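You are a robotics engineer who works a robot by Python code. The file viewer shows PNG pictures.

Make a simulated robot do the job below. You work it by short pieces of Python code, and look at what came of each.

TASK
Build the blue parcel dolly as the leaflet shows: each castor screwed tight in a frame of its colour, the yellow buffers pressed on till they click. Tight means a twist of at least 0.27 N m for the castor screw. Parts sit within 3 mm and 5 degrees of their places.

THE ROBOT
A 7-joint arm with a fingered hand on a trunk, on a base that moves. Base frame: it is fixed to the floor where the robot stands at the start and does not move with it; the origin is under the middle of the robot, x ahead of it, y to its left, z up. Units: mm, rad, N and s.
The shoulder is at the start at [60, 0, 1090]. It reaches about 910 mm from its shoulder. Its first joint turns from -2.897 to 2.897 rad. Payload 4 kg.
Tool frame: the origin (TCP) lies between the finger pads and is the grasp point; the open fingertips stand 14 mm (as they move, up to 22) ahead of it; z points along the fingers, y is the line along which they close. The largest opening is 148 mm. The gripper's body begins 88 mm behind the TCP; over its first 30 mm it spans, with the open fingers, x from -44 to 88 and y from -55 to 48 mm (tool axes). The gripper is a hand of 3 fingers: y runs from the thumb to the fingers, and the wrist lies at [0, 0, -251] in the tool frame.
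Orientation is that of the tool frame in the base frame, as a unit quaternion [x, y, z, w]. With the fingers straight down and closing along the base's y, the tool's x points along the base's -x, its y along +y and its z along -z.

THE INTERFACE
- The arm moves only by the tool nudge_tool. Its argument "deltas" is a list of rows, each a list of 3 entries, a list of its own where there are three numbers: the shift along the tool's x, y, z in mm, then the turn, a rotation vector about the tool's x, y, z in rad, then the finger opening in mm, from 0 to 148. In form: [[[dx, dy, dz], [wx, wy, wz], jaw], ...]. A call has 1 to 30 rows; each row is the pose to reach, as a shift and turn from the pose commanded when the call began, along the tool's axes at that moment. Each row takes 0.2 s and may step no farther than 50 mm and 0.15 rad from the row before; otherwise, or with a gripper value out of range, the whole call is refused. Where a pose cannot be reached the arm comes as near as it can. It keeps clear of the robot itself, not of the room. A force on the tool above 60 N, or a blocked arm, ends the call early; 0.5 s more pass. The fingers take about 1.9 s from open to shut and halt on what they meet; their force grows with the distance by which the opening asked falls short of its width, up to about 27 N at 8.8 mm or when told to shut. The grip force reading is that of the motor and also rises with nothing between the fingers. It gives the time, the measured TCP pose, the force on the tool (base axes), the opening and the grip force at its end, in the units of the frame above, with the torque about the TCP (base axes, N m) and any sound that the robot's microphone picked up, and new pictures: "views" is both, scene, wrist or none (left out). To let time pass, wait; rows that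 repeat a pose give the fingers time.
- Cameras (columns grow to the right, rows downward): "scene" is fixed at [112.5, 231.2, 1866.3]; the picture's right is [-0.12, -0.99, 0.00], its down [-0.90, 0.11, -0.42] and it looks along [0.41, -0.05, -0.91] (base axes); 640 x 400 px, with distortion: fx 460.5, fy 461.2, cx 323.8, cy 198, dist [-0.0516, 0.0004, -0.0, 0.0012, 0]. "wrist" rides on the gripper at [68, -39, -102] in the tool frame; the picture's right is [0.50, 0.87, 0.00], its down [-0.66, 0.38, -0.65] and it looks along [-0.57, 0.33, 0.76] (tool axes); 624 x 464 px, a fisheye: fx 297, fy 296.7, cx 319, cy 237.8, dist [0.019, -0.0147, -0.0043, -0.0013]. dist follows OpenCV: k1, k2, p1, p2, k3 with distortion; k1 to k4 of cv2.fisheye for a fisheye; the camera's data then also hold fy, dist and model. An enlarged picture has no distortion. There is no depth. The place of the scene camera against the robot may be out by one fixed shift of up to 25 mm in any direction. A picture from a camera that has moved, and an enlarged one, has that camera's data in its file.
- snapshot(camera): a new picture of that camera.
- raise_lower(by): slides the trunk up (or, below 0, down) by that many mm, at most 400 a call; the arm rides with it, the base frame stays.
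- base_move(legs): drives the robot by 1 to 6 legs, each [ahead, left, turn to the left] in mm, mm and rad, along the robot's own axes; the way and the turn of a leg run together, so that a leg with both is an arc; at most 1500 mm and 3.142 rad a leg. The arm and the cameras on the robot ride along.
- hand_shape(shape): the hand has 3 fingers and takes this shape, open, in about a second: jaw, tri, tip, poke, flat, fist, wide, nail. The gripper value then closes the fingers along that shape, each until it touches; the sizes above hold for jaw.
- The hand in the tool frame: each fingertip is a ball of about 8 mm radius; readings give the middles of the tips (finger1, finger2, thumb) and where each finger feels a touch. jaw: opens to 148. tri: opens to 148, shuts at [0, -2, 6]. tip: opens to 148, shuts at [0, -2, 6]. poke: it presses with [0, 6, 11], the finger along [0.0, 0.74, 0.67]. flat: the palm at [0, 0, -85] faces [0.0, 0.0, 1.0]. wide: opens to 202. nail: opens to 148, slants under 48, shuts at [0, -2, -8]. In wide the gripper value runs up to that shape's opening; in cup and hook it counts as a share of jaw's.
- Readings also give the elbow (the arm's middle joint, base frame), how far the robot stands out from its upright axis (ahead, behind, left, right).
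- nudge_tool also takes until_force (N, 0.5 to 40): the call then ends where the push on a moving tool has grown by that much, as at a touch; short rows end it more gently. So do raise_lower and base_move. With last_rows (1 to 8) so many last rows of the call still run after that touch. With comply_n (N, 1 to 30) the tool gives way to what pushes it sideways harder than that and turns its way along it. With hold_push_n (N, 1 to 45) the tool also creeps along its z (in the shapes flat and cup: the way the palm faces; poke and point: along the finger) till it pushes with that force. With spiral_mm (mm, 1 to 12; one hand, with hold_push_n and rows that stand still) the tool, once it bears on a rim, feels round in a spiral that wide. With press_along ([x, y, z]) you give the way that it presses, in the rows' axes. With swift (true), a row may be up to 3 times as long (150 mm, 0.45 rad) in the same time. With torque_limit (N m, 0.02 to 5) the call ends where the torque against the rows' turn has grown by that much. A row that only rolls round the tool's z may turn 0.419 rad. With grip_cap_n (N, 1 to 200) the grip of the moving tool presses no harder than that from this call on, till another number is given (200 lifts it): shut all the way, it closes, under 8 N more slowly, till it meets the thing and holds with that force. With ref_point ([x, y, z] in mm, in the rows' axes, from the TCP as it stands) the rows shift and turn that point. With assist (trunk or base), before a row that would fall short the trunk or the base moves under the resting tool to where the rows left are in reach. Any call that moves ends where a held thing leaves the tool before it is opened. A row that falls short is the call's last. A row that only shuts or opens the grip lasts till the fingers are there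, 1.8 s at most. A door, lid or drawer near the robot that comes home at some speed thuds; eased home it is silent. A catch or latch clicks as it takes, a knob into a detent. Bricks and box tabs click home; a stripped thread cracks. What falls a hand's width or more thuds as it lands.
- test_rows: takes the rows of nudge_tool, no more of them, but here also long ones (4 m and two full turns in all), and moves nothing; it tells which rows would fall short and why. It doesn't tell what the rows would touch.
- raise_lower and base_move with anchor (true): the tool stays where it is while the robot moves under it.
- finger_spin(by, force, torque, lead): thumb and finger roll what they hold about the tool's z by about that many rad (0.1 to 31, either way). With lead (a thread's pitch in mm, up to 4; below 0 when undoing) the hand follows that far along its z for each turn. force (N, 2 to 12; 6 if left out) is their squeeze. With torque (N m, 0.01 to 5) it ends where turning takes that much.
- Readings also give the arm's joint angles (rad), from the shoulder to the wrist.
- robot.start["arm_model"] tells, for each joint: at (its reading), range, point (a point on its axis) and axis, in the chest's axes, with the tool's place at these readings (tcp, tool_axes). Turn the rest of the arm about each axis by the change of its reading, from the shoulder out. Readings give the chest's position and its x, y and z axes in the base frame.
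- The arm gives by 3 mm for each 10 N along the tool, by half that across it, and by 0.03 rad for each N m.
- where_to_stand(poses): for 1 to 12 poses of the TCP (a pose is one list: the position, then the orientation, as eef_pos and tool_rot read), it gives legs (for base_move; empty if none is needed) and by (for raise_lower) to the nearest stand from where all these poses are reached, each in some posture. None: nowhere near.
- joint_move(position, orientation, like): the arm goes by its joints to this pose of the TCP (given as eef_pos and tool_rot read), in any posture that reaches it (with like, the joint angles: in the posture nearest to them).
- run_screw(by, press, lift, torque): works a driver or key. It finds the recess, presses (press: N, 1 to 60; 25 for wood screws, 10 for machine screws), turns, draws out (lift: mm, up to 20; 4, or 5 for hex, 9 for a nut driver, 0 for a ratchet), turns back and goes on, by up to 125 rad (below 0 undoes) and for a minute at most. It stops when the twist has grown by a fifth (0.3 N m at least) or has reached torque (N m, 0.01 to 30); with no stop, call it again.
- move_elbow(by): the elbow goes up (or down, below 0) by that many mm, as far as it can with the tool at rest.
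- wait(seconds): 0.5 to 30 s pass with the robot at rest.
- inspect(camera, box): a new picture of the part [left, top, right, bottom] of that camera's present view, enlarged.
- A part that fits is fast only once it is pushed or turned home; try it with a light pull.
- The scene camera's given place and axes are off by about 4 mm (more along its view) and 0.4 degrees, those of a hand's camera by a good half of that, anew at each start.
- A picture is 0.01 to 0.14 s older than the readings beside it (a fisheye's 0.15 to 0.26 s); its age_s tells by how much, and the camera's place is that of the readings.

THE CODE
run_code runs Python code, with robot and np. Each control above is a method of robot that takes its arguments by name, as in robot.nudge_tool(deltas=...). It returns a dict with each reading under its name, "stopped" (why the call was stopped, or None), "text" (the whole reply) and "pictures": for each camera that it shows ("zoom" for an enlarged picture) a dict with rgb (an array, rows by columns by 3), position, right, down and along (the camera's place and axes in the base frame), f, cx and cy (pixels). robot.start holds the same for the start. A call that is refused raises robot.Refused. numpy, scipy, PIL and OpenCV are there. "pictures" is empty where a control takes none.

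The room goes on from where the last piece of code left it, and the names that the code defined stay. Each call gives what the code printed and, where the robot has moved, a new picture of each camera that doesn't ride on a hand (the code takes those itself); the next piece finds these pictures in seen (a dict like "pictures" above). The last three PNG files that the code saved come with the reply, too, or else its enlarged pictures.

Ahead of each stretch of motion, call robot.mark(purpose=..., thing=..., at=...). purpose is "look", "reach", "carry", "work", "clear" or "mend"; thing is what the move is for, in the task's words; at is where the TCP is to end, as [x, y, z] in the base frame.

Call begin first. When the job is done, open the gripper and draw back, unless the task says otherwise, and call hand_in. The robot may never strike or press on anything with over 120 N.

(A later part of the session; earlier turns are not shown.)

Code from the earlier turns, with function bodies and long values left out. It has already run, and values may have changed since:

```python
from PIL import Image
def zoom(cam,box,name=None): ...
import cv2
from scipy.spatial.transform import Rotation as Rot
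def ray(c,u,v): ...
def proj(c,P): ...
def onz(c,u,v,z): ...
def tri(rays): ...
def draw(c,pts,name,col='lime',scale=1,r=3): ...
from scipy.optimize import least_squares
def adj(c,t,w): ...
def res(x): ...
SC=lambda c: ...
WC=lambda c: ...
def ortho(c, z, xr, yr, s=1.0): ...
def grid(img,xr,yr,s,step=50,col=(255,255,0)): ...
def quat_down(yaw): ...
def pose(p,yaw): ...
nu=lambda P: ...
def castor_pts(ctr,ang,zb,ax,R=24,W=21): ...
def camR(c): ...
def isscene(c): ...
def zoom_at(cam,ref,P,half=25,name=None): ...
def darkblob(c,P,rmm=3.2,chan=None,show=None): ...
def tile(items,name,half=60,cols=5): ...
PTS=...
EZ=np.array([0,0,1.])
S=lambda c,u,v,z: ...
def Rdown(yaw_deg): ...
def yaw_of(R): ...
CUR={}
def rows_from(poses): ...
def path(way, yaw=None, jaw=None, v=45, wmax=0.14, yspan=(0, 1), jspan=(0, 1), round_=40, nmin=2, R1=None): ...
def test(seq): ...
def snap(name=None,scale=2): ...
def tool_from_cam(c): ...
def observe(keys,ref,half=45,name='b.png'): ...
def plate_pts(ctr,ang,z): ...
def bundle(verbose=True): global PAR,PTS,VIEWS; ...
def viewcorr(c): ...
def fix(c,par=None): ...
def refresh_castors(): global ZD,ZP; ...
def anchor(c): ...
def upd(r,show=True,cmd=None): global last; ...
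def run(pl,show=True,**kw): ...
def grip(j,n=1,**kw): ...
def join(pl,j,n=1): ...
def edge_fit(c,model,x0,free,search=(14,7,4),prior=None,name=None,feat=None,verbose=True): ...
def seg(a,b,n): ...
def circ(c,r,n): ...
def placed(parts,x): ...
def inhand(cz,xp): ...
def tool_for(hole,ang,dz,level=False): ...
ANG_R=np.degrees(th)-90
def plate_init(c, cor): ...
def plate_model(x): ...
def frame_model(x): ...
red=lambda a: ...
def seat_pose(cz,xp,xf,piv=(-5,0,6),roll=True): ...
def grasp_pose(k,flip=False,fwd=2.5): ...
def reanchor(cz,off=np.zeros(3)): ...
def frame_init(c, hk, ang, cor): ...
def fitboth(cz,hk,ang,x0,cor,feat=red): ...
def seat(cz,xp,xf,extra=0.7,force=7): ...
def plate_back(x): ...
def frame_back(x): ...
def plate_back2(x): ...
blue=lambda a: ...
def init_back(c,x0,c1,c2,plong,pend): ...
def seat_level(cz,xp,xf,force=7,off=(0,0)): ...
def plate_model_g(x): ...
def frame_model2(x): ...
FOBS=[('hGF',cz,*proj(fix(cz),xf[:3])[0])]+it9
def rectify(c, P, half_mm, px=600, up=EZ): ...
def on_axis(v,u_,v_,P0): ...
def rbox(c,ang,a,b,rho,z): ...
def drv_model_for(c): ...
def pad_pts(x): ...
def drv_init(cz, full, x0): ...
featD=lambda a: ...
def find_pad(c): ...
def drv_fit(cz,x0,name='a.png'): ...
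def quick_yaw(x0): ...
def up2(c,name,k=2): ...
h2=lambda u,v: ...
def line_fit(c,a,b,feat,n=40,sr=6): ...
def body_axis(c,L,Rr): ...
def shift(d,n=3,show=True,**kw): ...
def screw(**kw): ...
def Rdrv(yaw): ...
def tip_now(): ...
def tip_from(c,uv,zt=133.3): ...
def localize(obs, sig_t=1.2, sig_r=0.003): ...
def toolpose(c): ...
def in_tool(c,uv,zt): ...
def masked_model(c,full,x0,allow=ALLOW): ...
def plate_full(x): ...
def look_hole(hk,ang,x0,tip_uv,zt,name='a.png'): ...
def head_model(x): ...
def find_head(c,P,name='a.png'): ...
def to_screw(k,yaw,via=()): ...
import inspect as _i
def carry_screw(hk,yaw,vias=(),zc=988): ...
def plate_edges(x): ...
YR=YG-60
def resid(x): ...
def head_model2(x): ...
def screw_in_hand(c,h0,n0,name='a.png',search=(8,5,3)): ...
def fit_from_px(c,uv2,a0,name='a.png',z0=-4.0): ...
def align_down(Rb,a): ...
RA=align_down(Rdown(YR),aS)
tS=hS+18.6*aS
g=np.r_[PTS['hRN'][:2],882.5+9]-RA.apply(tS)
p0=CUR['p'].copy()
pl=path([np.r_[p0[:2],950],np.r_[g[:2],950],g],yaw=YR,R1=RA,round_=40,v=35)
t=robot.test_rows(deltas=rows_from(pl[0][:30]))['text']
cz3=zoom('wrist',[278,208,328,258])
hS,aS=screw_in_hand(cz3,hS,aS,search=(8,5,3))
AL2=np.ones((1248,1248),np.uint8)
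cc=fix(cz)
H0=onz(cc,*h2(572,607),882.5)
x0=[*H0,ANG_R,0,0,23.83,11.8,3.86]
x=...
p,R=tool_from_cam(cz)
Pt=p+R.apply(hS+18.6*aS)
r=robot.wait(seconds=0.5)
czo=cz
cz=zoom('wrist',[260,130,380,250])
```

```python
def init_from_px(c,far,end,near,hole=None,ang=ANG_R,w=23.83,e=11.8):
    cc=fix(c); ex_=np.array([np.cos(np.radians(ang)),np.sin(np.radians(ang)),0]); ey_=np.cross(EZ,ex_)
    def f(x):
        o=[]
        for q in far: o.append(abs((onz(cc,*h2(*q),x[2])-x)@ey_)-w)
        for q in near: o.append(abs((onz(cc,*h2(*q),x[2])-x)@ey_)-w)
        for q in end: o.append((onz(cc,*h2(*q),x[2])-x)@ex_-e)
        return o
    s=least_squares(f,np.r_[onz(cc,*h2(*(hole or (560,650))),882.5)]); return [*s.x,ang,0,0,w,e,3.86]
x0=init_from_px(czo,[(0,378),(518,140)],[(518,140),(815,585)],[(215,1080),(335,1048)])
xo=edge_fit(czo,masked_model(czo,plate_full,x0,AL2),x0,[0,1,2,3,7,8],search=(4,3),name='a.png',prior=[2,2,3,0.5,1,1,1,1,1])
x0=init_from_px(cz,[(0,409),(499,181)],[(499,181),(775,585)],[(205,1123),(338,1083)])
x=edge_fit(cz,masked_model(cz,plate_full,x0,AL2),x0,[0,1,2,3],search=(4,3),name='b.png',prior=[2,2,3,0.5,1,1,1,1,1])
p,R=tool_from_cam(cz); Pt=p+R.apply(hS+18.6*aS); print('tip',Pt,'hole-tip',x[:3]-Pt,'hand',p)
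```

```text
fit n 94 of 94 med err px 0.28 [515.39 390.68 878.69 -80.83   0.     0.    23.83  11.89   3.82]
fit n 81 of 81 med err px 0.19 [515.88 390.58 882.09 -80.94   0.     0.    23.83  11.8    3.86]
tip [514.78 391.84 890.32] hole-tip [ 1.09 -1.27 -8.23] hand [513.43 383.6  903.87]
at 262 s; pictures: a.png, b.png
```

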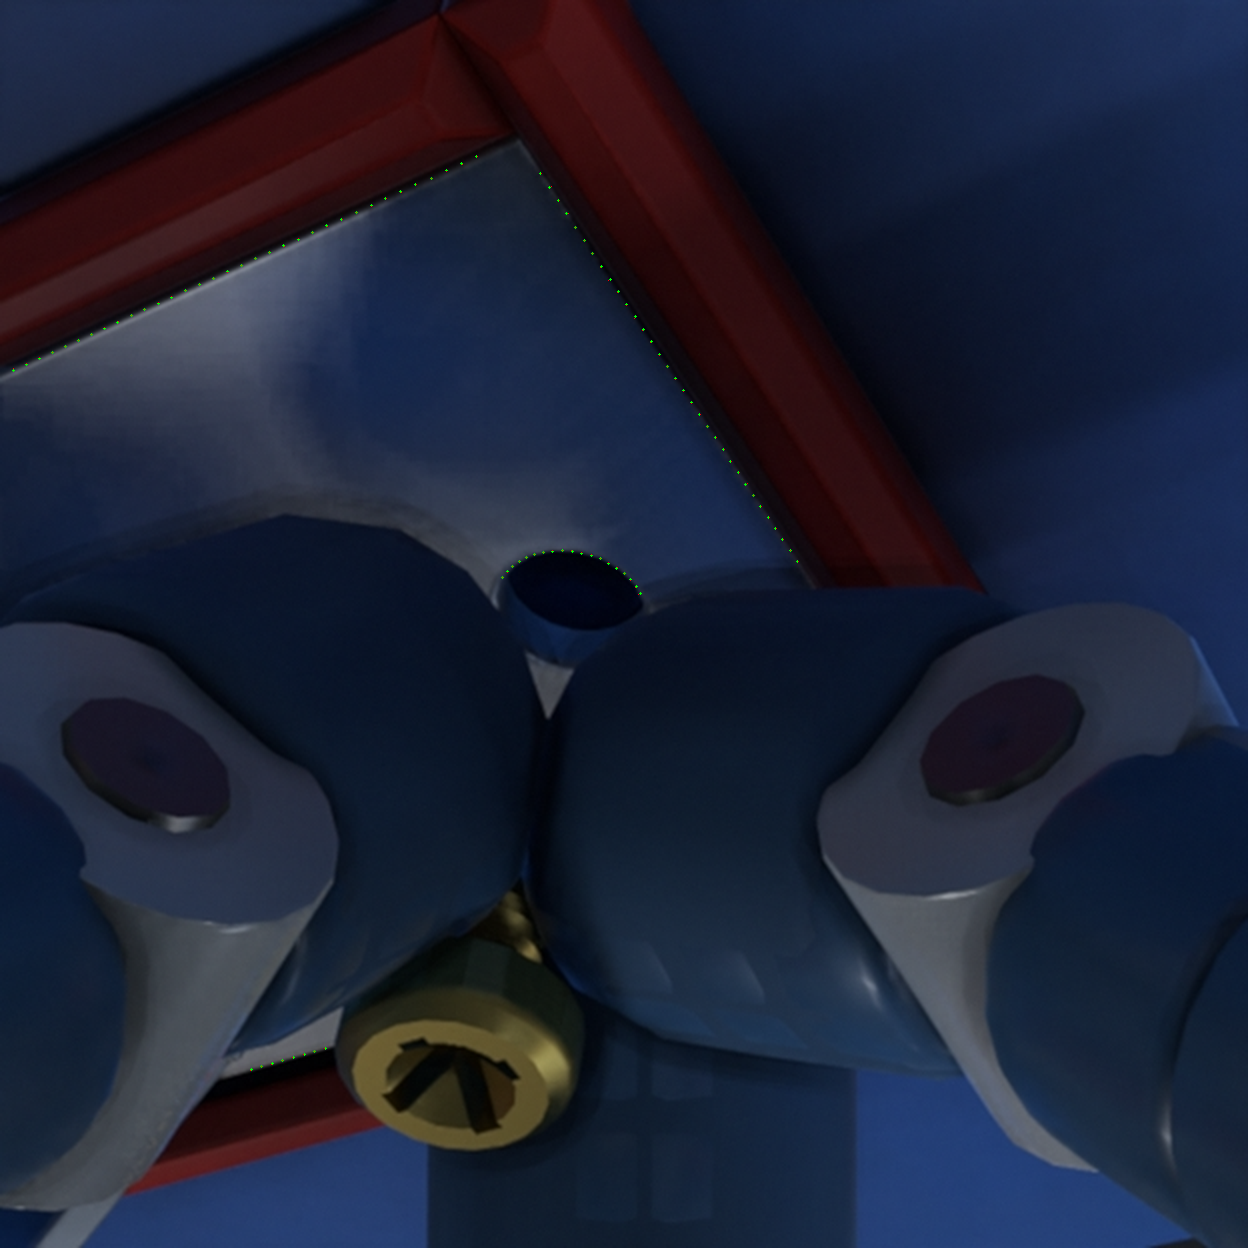

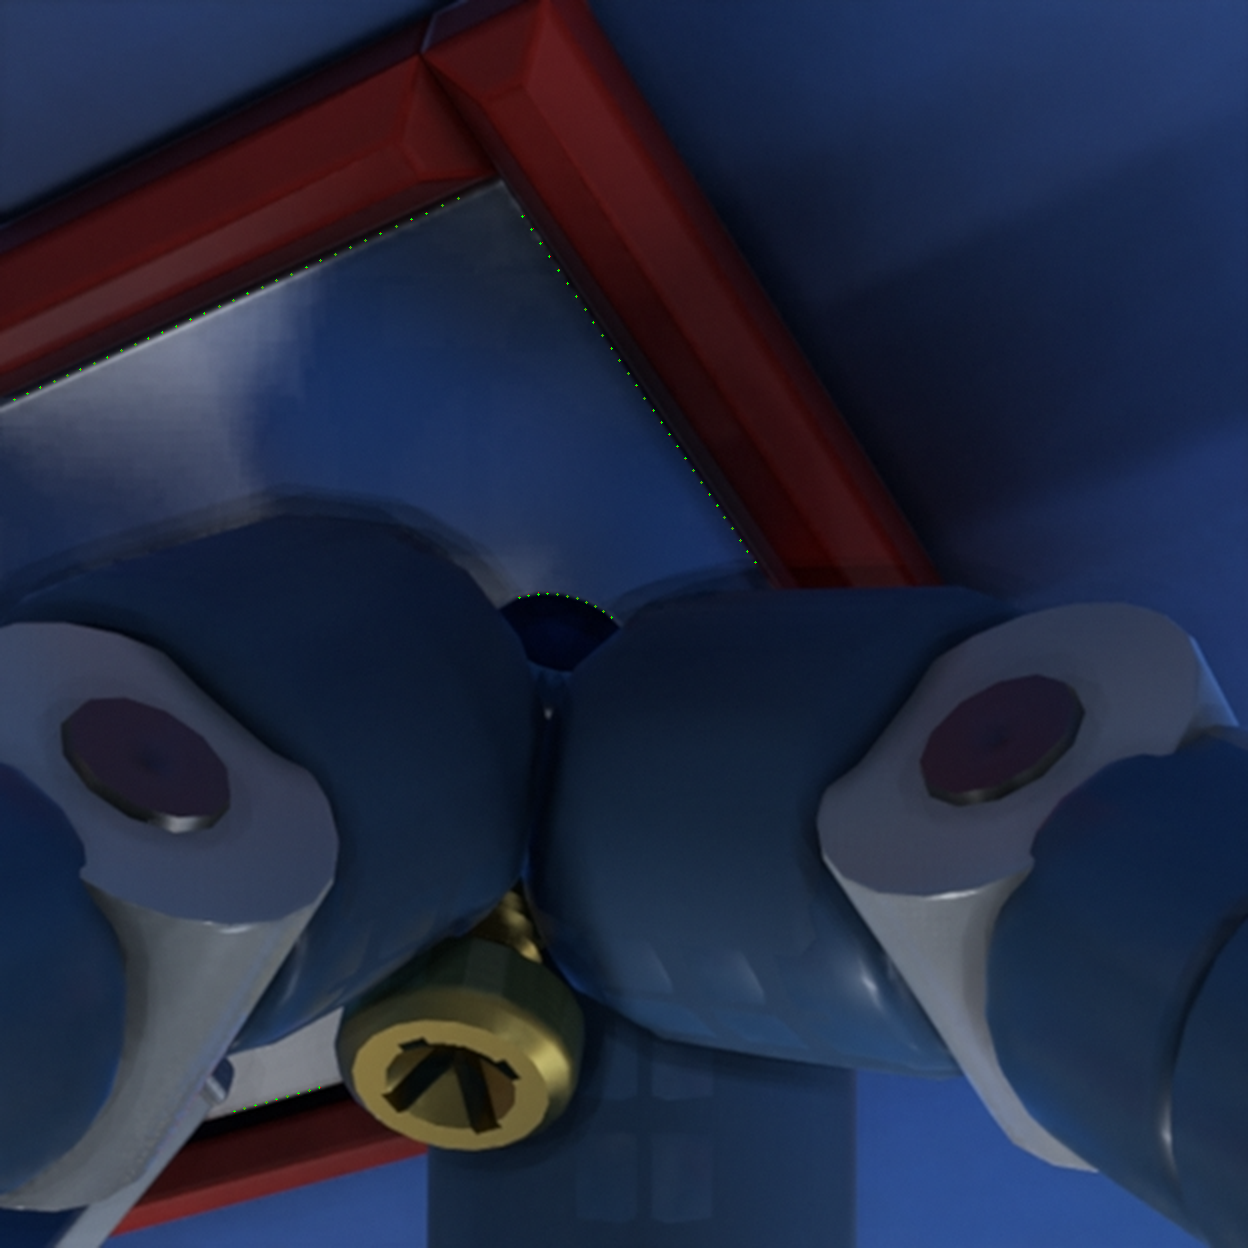

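```python
def still(pl,n=3): 
    poses,y,j=pl; return poses+[poses[-1]]*n,y,j
def step(d,n=2,hold=3,show=True,**kw):
    p0=CUR['p'].copy(); R0=CUR['R']; d=np.array(d,float)
    S_=[0.5-0.5*np.cos(np.pi*(i+1)/n) for i in range(n)]+[1]*hold
    return run(([(p0+d*s,R0,CUR['jaw']) for s in S_],CUR['yaw'],CUR['jaw']),show=show,**kw)
r=step([0.8,-0.4,-6.2])
cz=zoom('wrist',[260,130,380,250]); up2(cz,'b.png')
x0=x.copy()
x=edge_fit(cz,masked_model(cz,plate_full,x0,AL2),x0,[0,1,2,3],search=(12,6,4,3),name='b.png',prior=[2,2,3,0.5,1,1,1,1,1])
cz3=zoom('wrist',[278,208,328,258]); hS,aS=screw_in_hand(cz3,hS,aS,name=None)
p,R=tool_from_cam(cz); Pt=p+R.apply(hS+18.6*aS); print('tip',Pt,'hole-tip',x[:3]-Pt,'hand',p)
```

```text
clock: 263.6
eef_pos: [512.5, 381.7, 899.0]
wrist_force: [-1.1, -0.8, 3.0]
mean force: [-0.01, -0.25, 2.29]
wrist_torque: [0.02, -0.01, -0.01]
opening: 4.6
grasp_force: 5.9
fingertips: [[2.9, -1.5, 4.5], [-4.0, 1.9, 4.9], [0.6, -11.4, 3.6]]
joint angles: [-0.232, 0.859, -0.74, 1.82, 0.82, 1.03, 1.517]
yaw meas 128.74 tilt [-7.23 11.52] meas-cmd [-0.29 -0.38  0.25] stopped None
fit n 57 of 76 med err px 0.42 [518.34 390.11 884.96 -80.69   0.     0.    23.83  11.8    3.86]
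fit n 58 of 60 med err px 0.26 [515.15 391.05 906.29  -0.    -0.06   4.33]
head tool [-5.34 -6.39 -5.14] tip tool [-1.78 -6.57 12.81] axis tool [ 0.19 -0.01  0.98] world axis [-0.   -0.06  1.  ]
tip [515.18 392.08 887.72] hole-tip [ 3.15 -1.97 -2.76] hand [512.79 384.05 899.88]
at 264 s; pictures: scene, b.png
```

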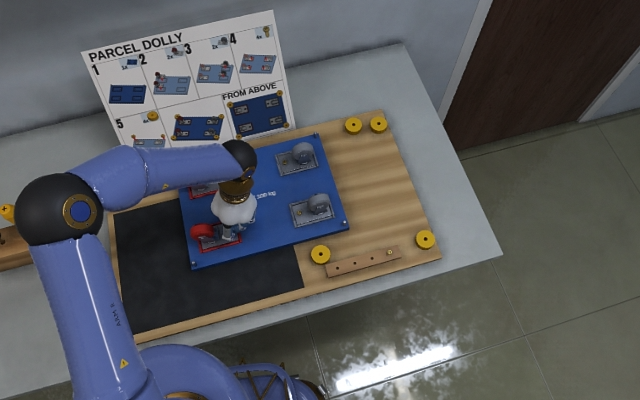

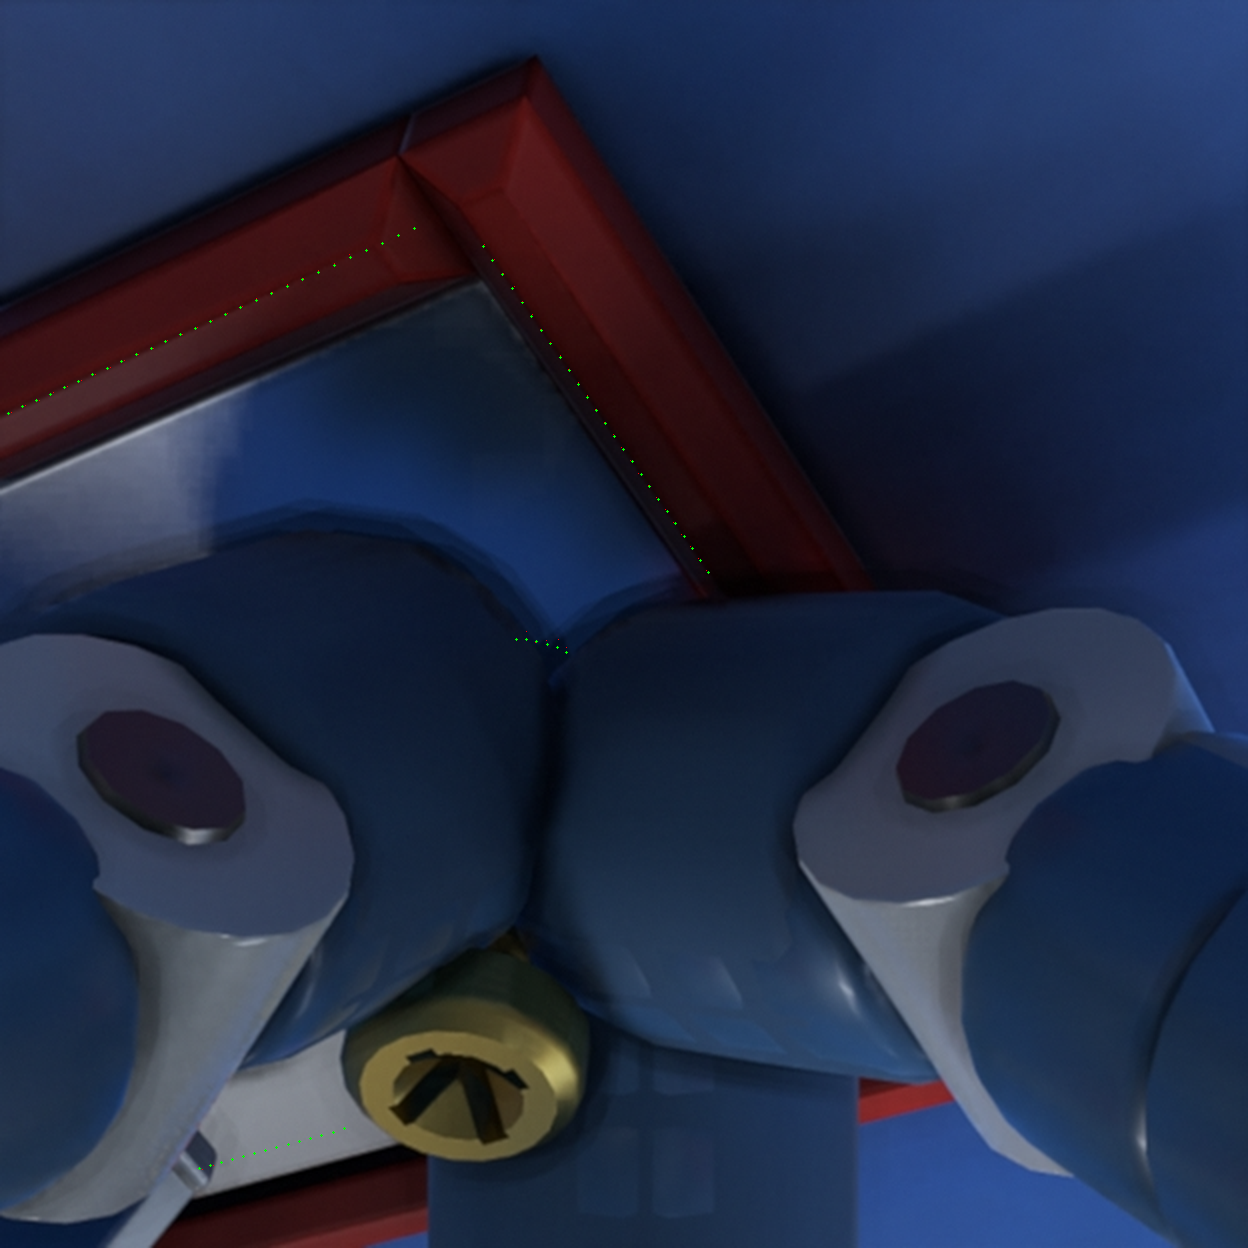

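```python
x0=init_from_px(cz,[(0,492),(478,280)],[(478,280),(690,585)],[(215,1194),(395,1143)],hole=(540,770))
AL3=AL2.copy(); AL3[600:1100]=0; AL3[1100:1248,215:380]=1; AL3[1100:1248,:215]=0; AL3[1100:1248,380:]=0
x=edge_fit(cz,masked_model(cz,plate_full,x0,AL3),x0,[0,1,2,3],search=(4,3),name='b.png',prior=[2,2,3,0.5,1,1,1,1,1])
p,R=tool_from_cam(cz); Pt=p+R.apply(hS+18.6*aS); print('tip',Pt,'hole-tip',x[:3]-Pt,'hand',p)
print('hole in tool',R.inv().apply(x[:3]-p))
sz=zoom_at('scene',seen['scene'],np.r_[PTS['hRN'][:2],895],half=18,name='a.png')
wv=snap('c.png')
```

```text
fit n 67 of 67 med err px 0.21 [513.96 391.55 883.19 -80.89   0.     0.    23.83  11.8    3.86]
tip [515.18 392.08 887.72] hole-tip [-1.22 -0.53 -4.53] hand [512.79 384.05 899.88]
hole in tool [-1.01 -5.17 17.56]
at 264 s; pictures: b.png, a.png, c.png
```

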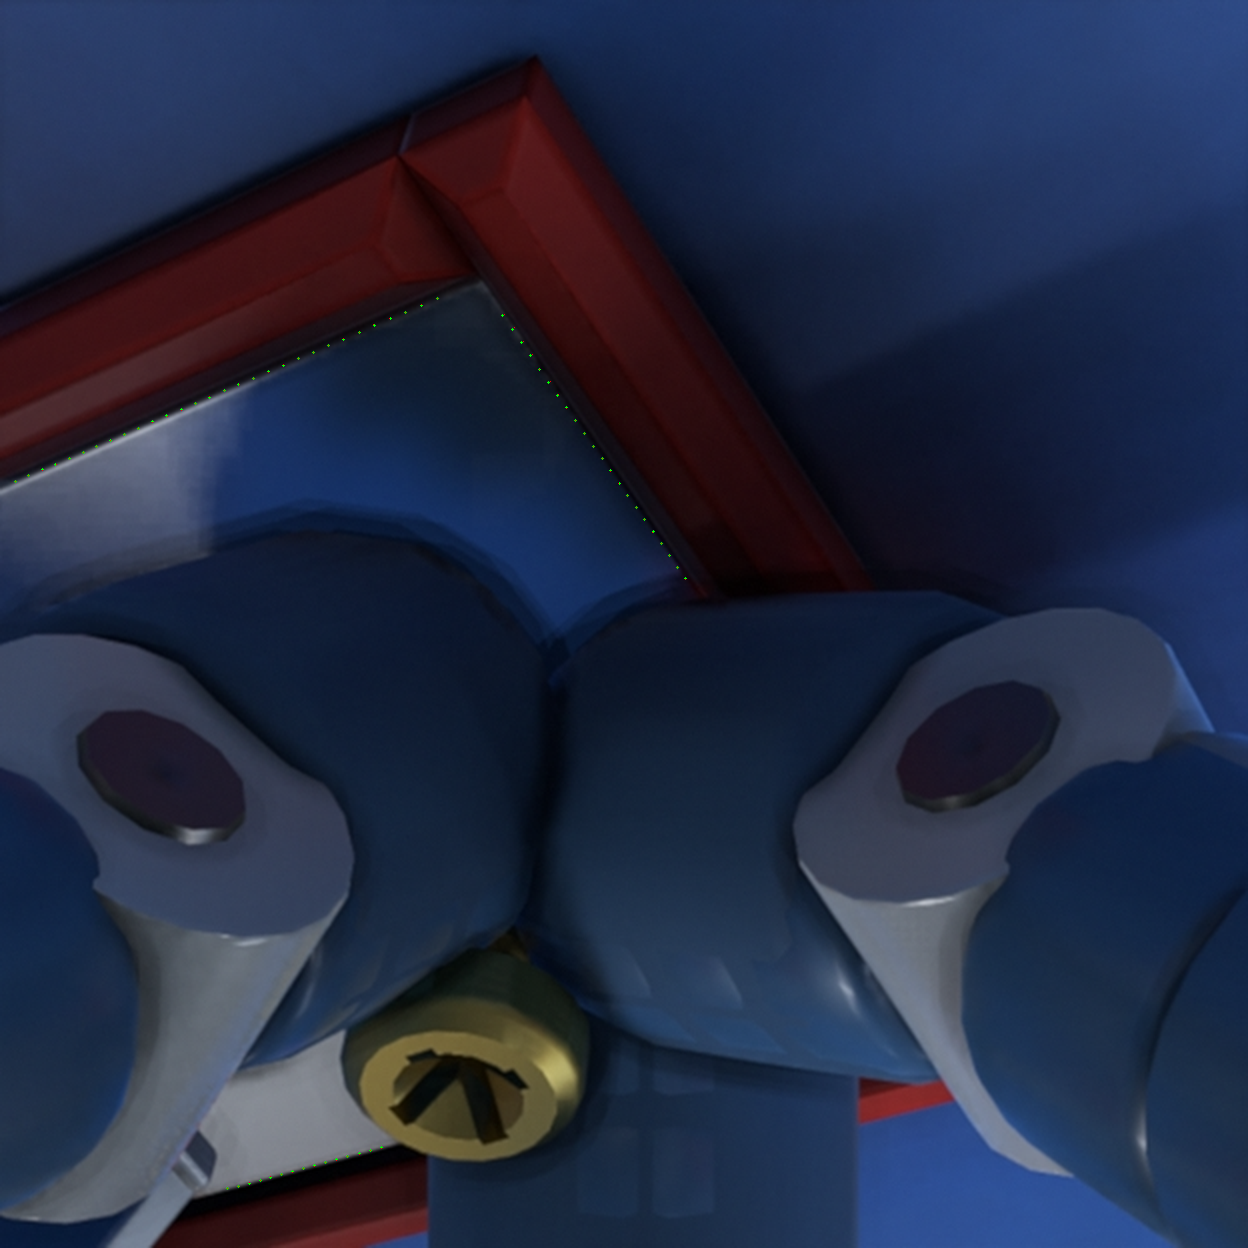

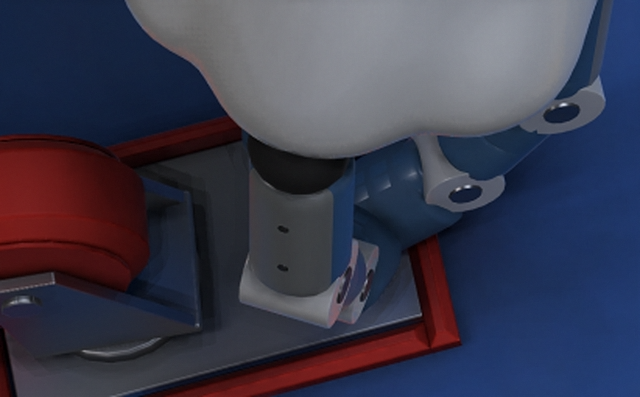

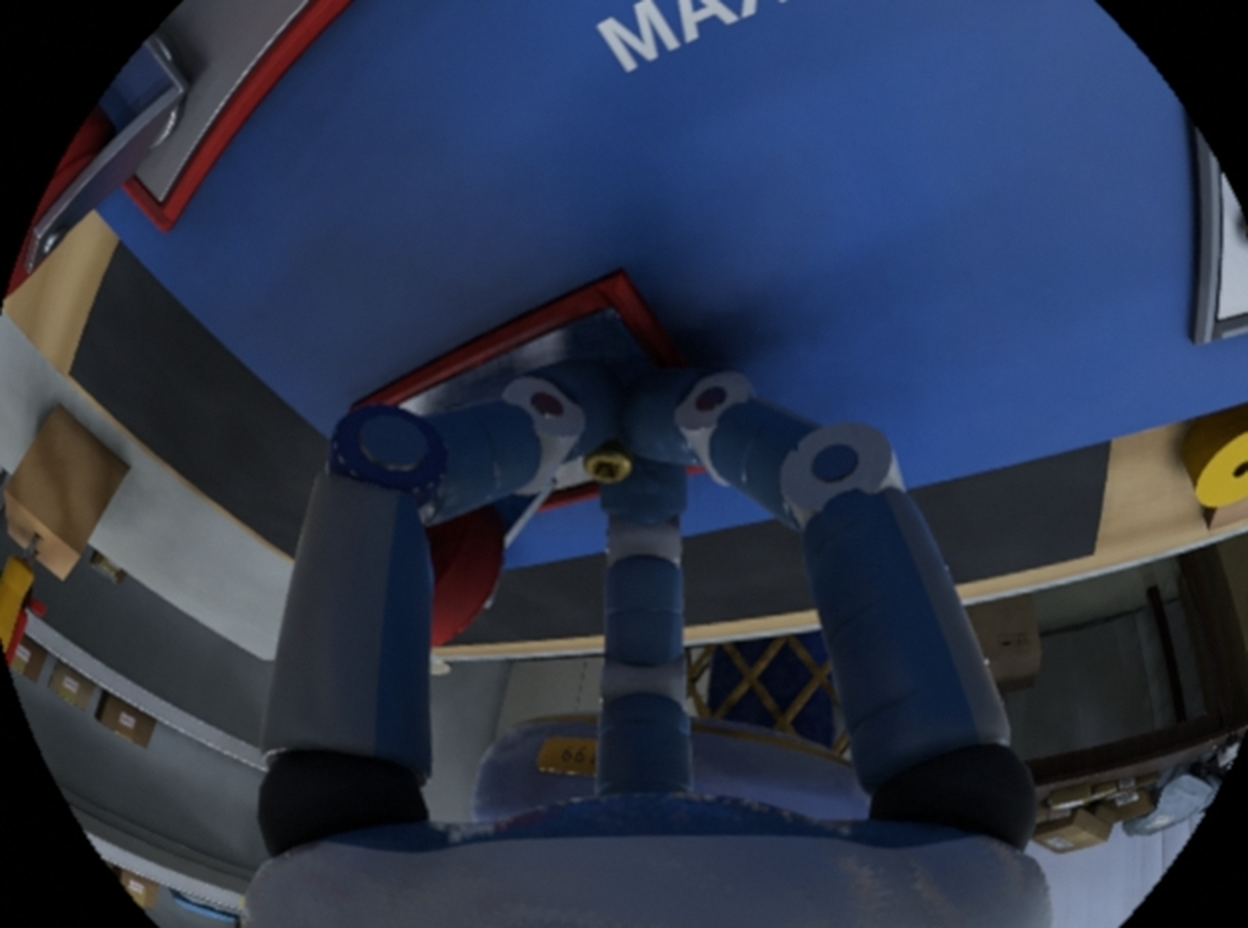

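```python
r=robot.wait(seconds=0.5); print(r['text'][:520])
cz=zoom('wrist',[260,130,380,250])
p,R=tool_from_cam(cz); cc=fix(cz)
def on_plane_tool(c,uv,n,off):
    p,R=tool_from_cam(c); o,d=ray(fix(c),*uv); ol=R.inv().apply(o-p); dl=R.inv().apply(d); t=(off-ol@n)/(dl@n); return ol+t*dl
print('thumb joint',on_plane_tool(cz,h2(161,775),np.array([1,0,0.]),9))
q=on_plane_tool(cz,h2(978,745),np.array([0.5,-0.866,0.]),9); print('f1 joint',q,q[:2]@[.866,.5])
cz3=zoom('wrist',[278,208,328,258]); hS,aS=screw_in_hand(cz3,hS,aS,name='a.png')
cz5=zoom('wrist',[300,160,370,230]); g_=(cz5['rgb'].astype(float)/255)**0.5*255
Image.fromarray(g_.astype(np.uint8)).resize((1248,1248),Image.LANCZOS).save('b.png')
```

```text
clock: 264.1
eef_pos: [511.8, 384.5, 900.3]
tool_rot: [0.896, -0.428, -0.1, -0.064]
wrist_force: [1.7, -0.6, 4.9]
mean force: [-0.17, -0.06, 3.25]
wrist_torque: [0.03, -0.07, 0.01]
opening: 0.2
grasp_force: 0.1
shape: tip
fingertips: [[4.1, 0.7, 5.8], [-5.3, 3.3, 7.4], [-0.1, -9.9, 5.8]]
touch: [-, -, [3.8, -10.0, 14.6]]
joint angles: [-0.232, 0.857, -0.742, 1.819, 0.82, 1.031, 1.518]
elbow: [375.4, 515.7, 1352.9]
trunk travel left (down, up): [-587.0, 3.0]
robot x, y, heading: [43.2, 477.7, 0.002]
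stands out: [584
thumb joint [  9.   -25.85 -13.26]
f1 joint [21.64  2.1  -6.56] 19.787867422376948
fit n 27 of 60 med err px 0.8 [517.95 389.98 907.15  -0.21  -0.45   4.33]
head tool [-3.46 -7.53 -6.56] tip tool [ -3.05 -14.28  10.44] axis tool [ 0.02 -0.37  0.93] world axis [-0.19 -0.4   0.9 ]
at 264 s; pictures: scene, a.png, b.png
```

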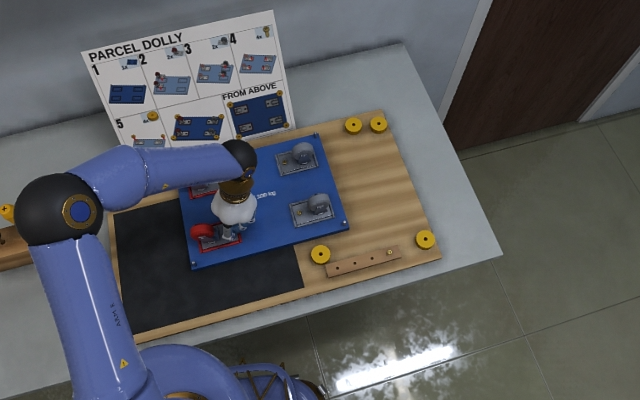

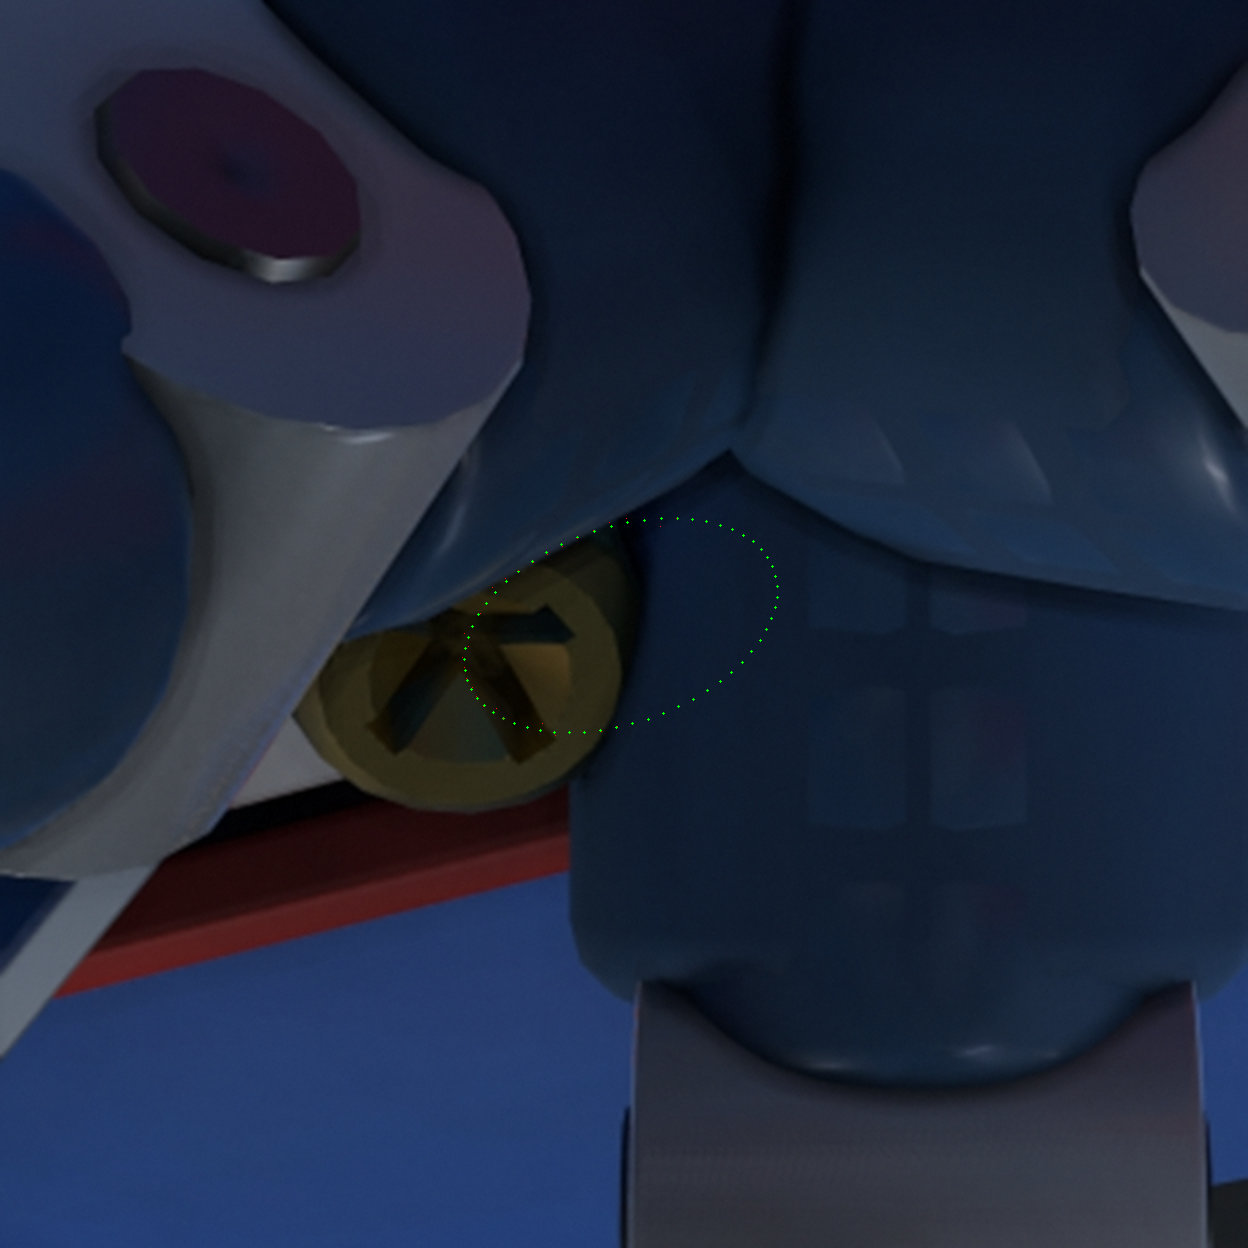

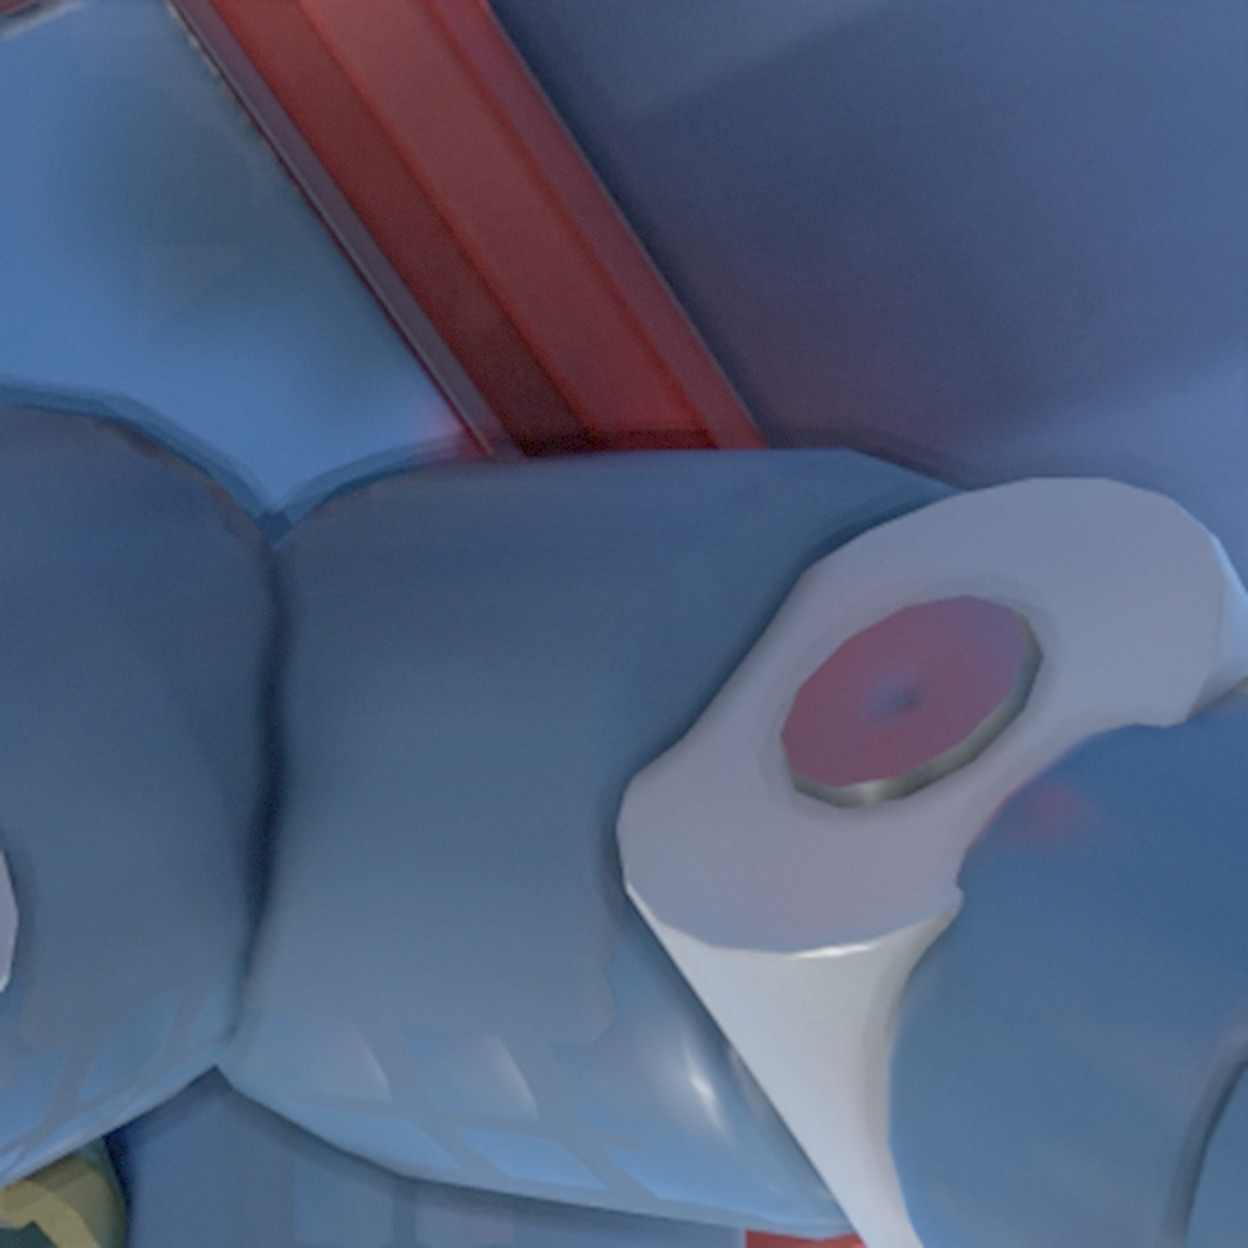

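```python
def fit_circle_px(c,pts2,r=4.33,z0=900,inits=([0,0],[0.3,0],[0,0.3],[-0.3,0],[0,-0.3])):
    cc=fix(c); uv=np.array([h2(*q) for q in pts2]); p,R=tool_from_cam(c); rays=[ray(cc,u,v) for u,v in uv]; res_=[]
    def resid(x):
        c0=x[:3]; n=np.array([x[3],x[4],1.]); n/=np.linalg.norm(n)
        return [np.linalg.norm(o+np.dot(c0-o,n)/np.dot(d,n)*d-c0)-r for o,d in rays]
    for init in inits:
        s=least_squares(resid,[*onz(cc,*uv.mean(0),z0),*init]); res_.append(s)
    s=res_[0]; n=np.r_[s.x[3:],1]; n/=np.linalg.norm(n)
    print([q.x.round(2) for q in res_],np.std(s.fun)); return s.x
cz3=zoom('wrist',[275,215,315,255]); g_=(cz3['rgb'].astype(float)/255)**0.5*255
Image.fromarray(g_.astype(np.uint8)).resize((1248,1248),Image.LANCZOS).save('b.png')
sz=zoom_at('scene',seen['scene'],np.r_[PTS['hRN'][:2],890],half=12,name='a.png')
cz=zoom('wrist',[260,130,380,250]); up2(cz,'c.png')
```

```text
at 264 s; pictures: b.png, a.png, c.png
```

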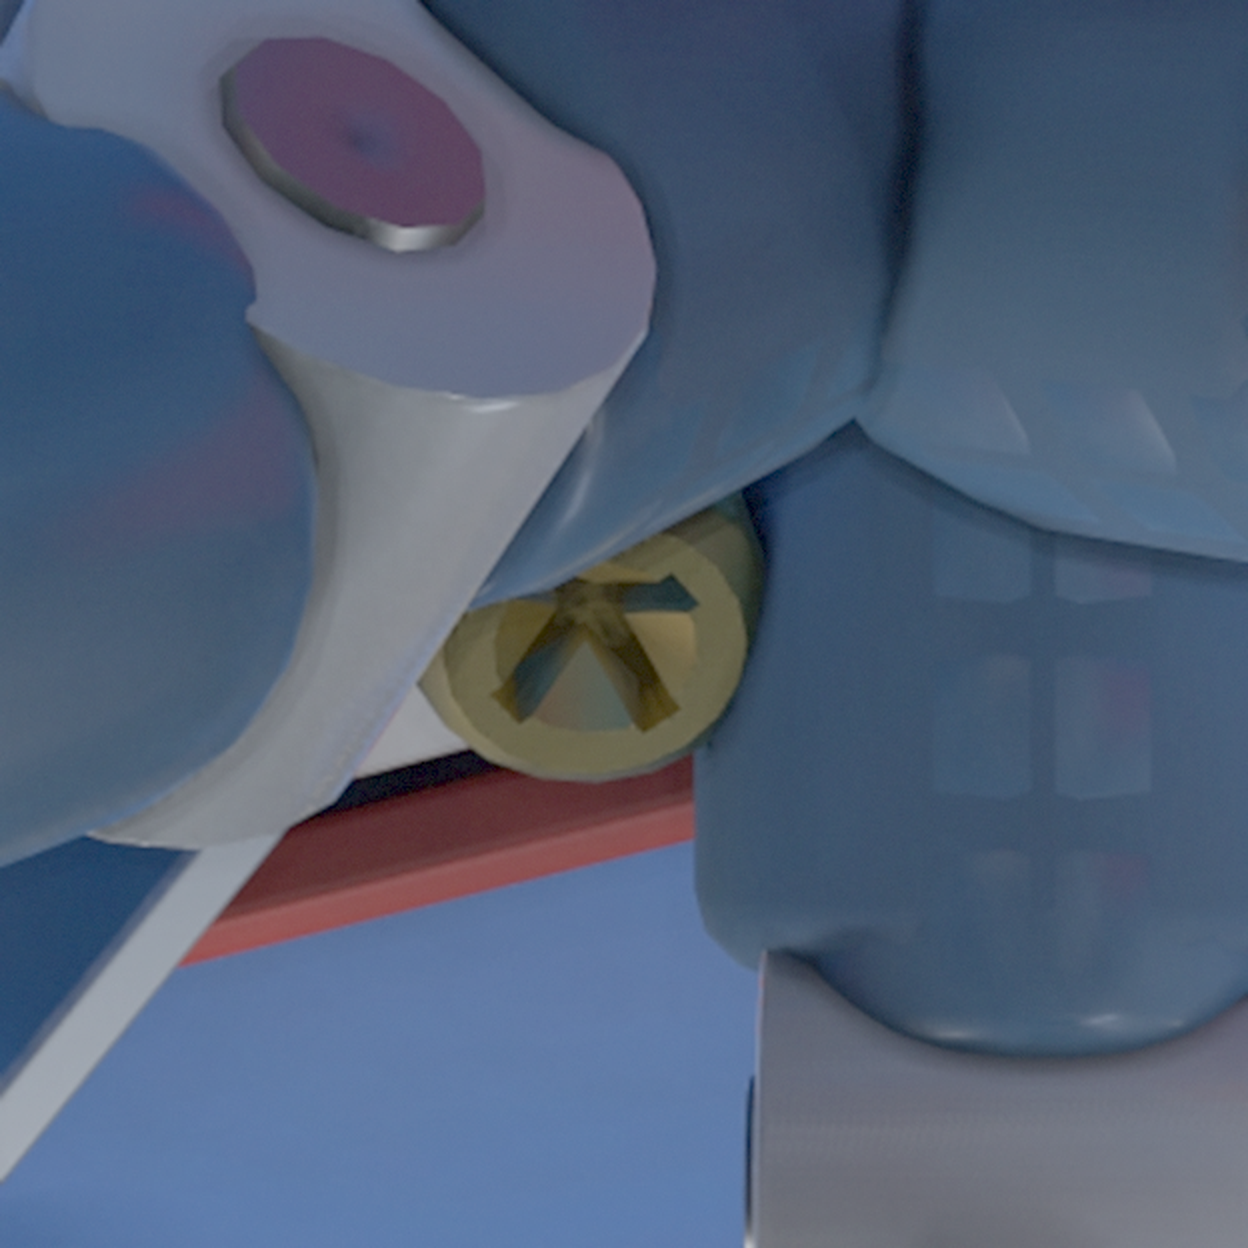

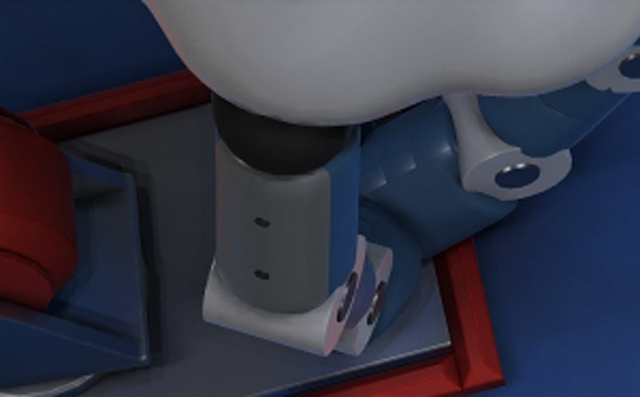

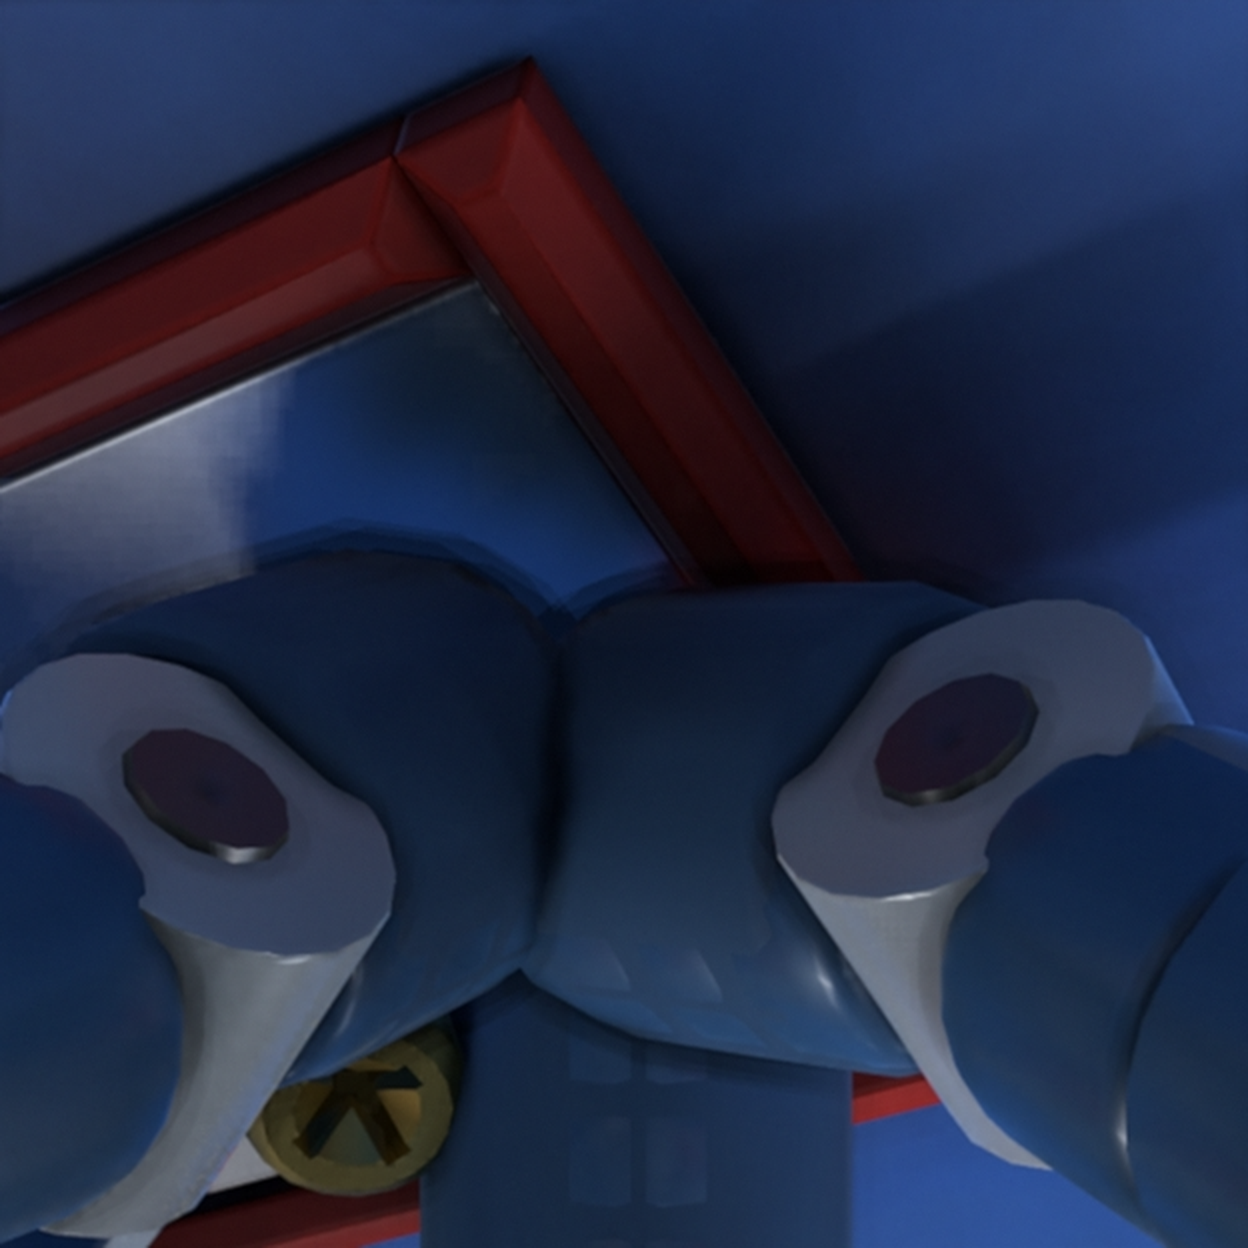

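```python
xs=fit_circle_px(cz3,[(447,640),(444,665),(458,705),(495,750),(545,771),(600,776),(660,762),(712,725),(740,675),(745,630),(733,590),(700,553),(665,533)])
xs=edge_fit(cz3,head_model2,[*xs,4.33],[0,1,2,3,4],search=(3,3),name='a.png')
p,R=tool_from_cam(cz3); n=np.r_[xs[3:5],1]; n/=np.linalg.norm(n)
print('head',xs[:3],'tip',xs[:3]-18.3*n,'n',n,'head tool',R.inv().apply(xs[:3]-p),'tip tool',R.inv().apply(xs[:3]-18.3*n-p))
x=edge_fit(cz,masked_model(cz,plate_full,x0,AL3),x0,[0,1,2,3],search=(4,3),prior=[2,2,3,0.5,1,1,1,1,1]); print('hand',p, 'hole tool',R.inv().apply(x[:3]-p))
for q in [[4.1, 0.7, 5.8], [-5.3, 3.3, 7.4], [-0.1, -9.9, 5.8],[3.8,-10,14.6]]: print(p+R.apply(q))
```

```text
[array([511.87, 398.41, 902.78,   0.21,  -0.43]), array([511.87, 398.41, 902.78,   0.21,  -0.43]), array([511.87, 398.41, 902.78,   0.21,  -0.43]), array([511.87, 398.41, 902.78,   0.21,  -0.43]), array([511.87, 398.41, 902.78,   0.21,  -0.43])] 0.02212605004705349
fit n 57 of 60 med err px 0.62 [511.68 398.49 902.74   0.19  -0.54   4.33]
head [511.68 398.49 902.74] tip [508.71 407.01 886.82] n [ 0.16 -0.47  0.87] head tool [-12.7   -7.83   0.21] tip tool [-17.22 -10.38  17.76]
fit n 66 of 67 med err px 0.35 [514.47 391.78 883.2  -81.57   0.     0.    23.83  11.8    3.86]
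hand [513.39 383.98 899.75] hole tool [-1.35 -5.24 17.51]
[514.63 381.61 893.13]
[506.64 387.4  893.7 ]
[520.33 391.4  894.42]
[521.7  390.29 884.96]
at 264 s; pictures: a.png
```

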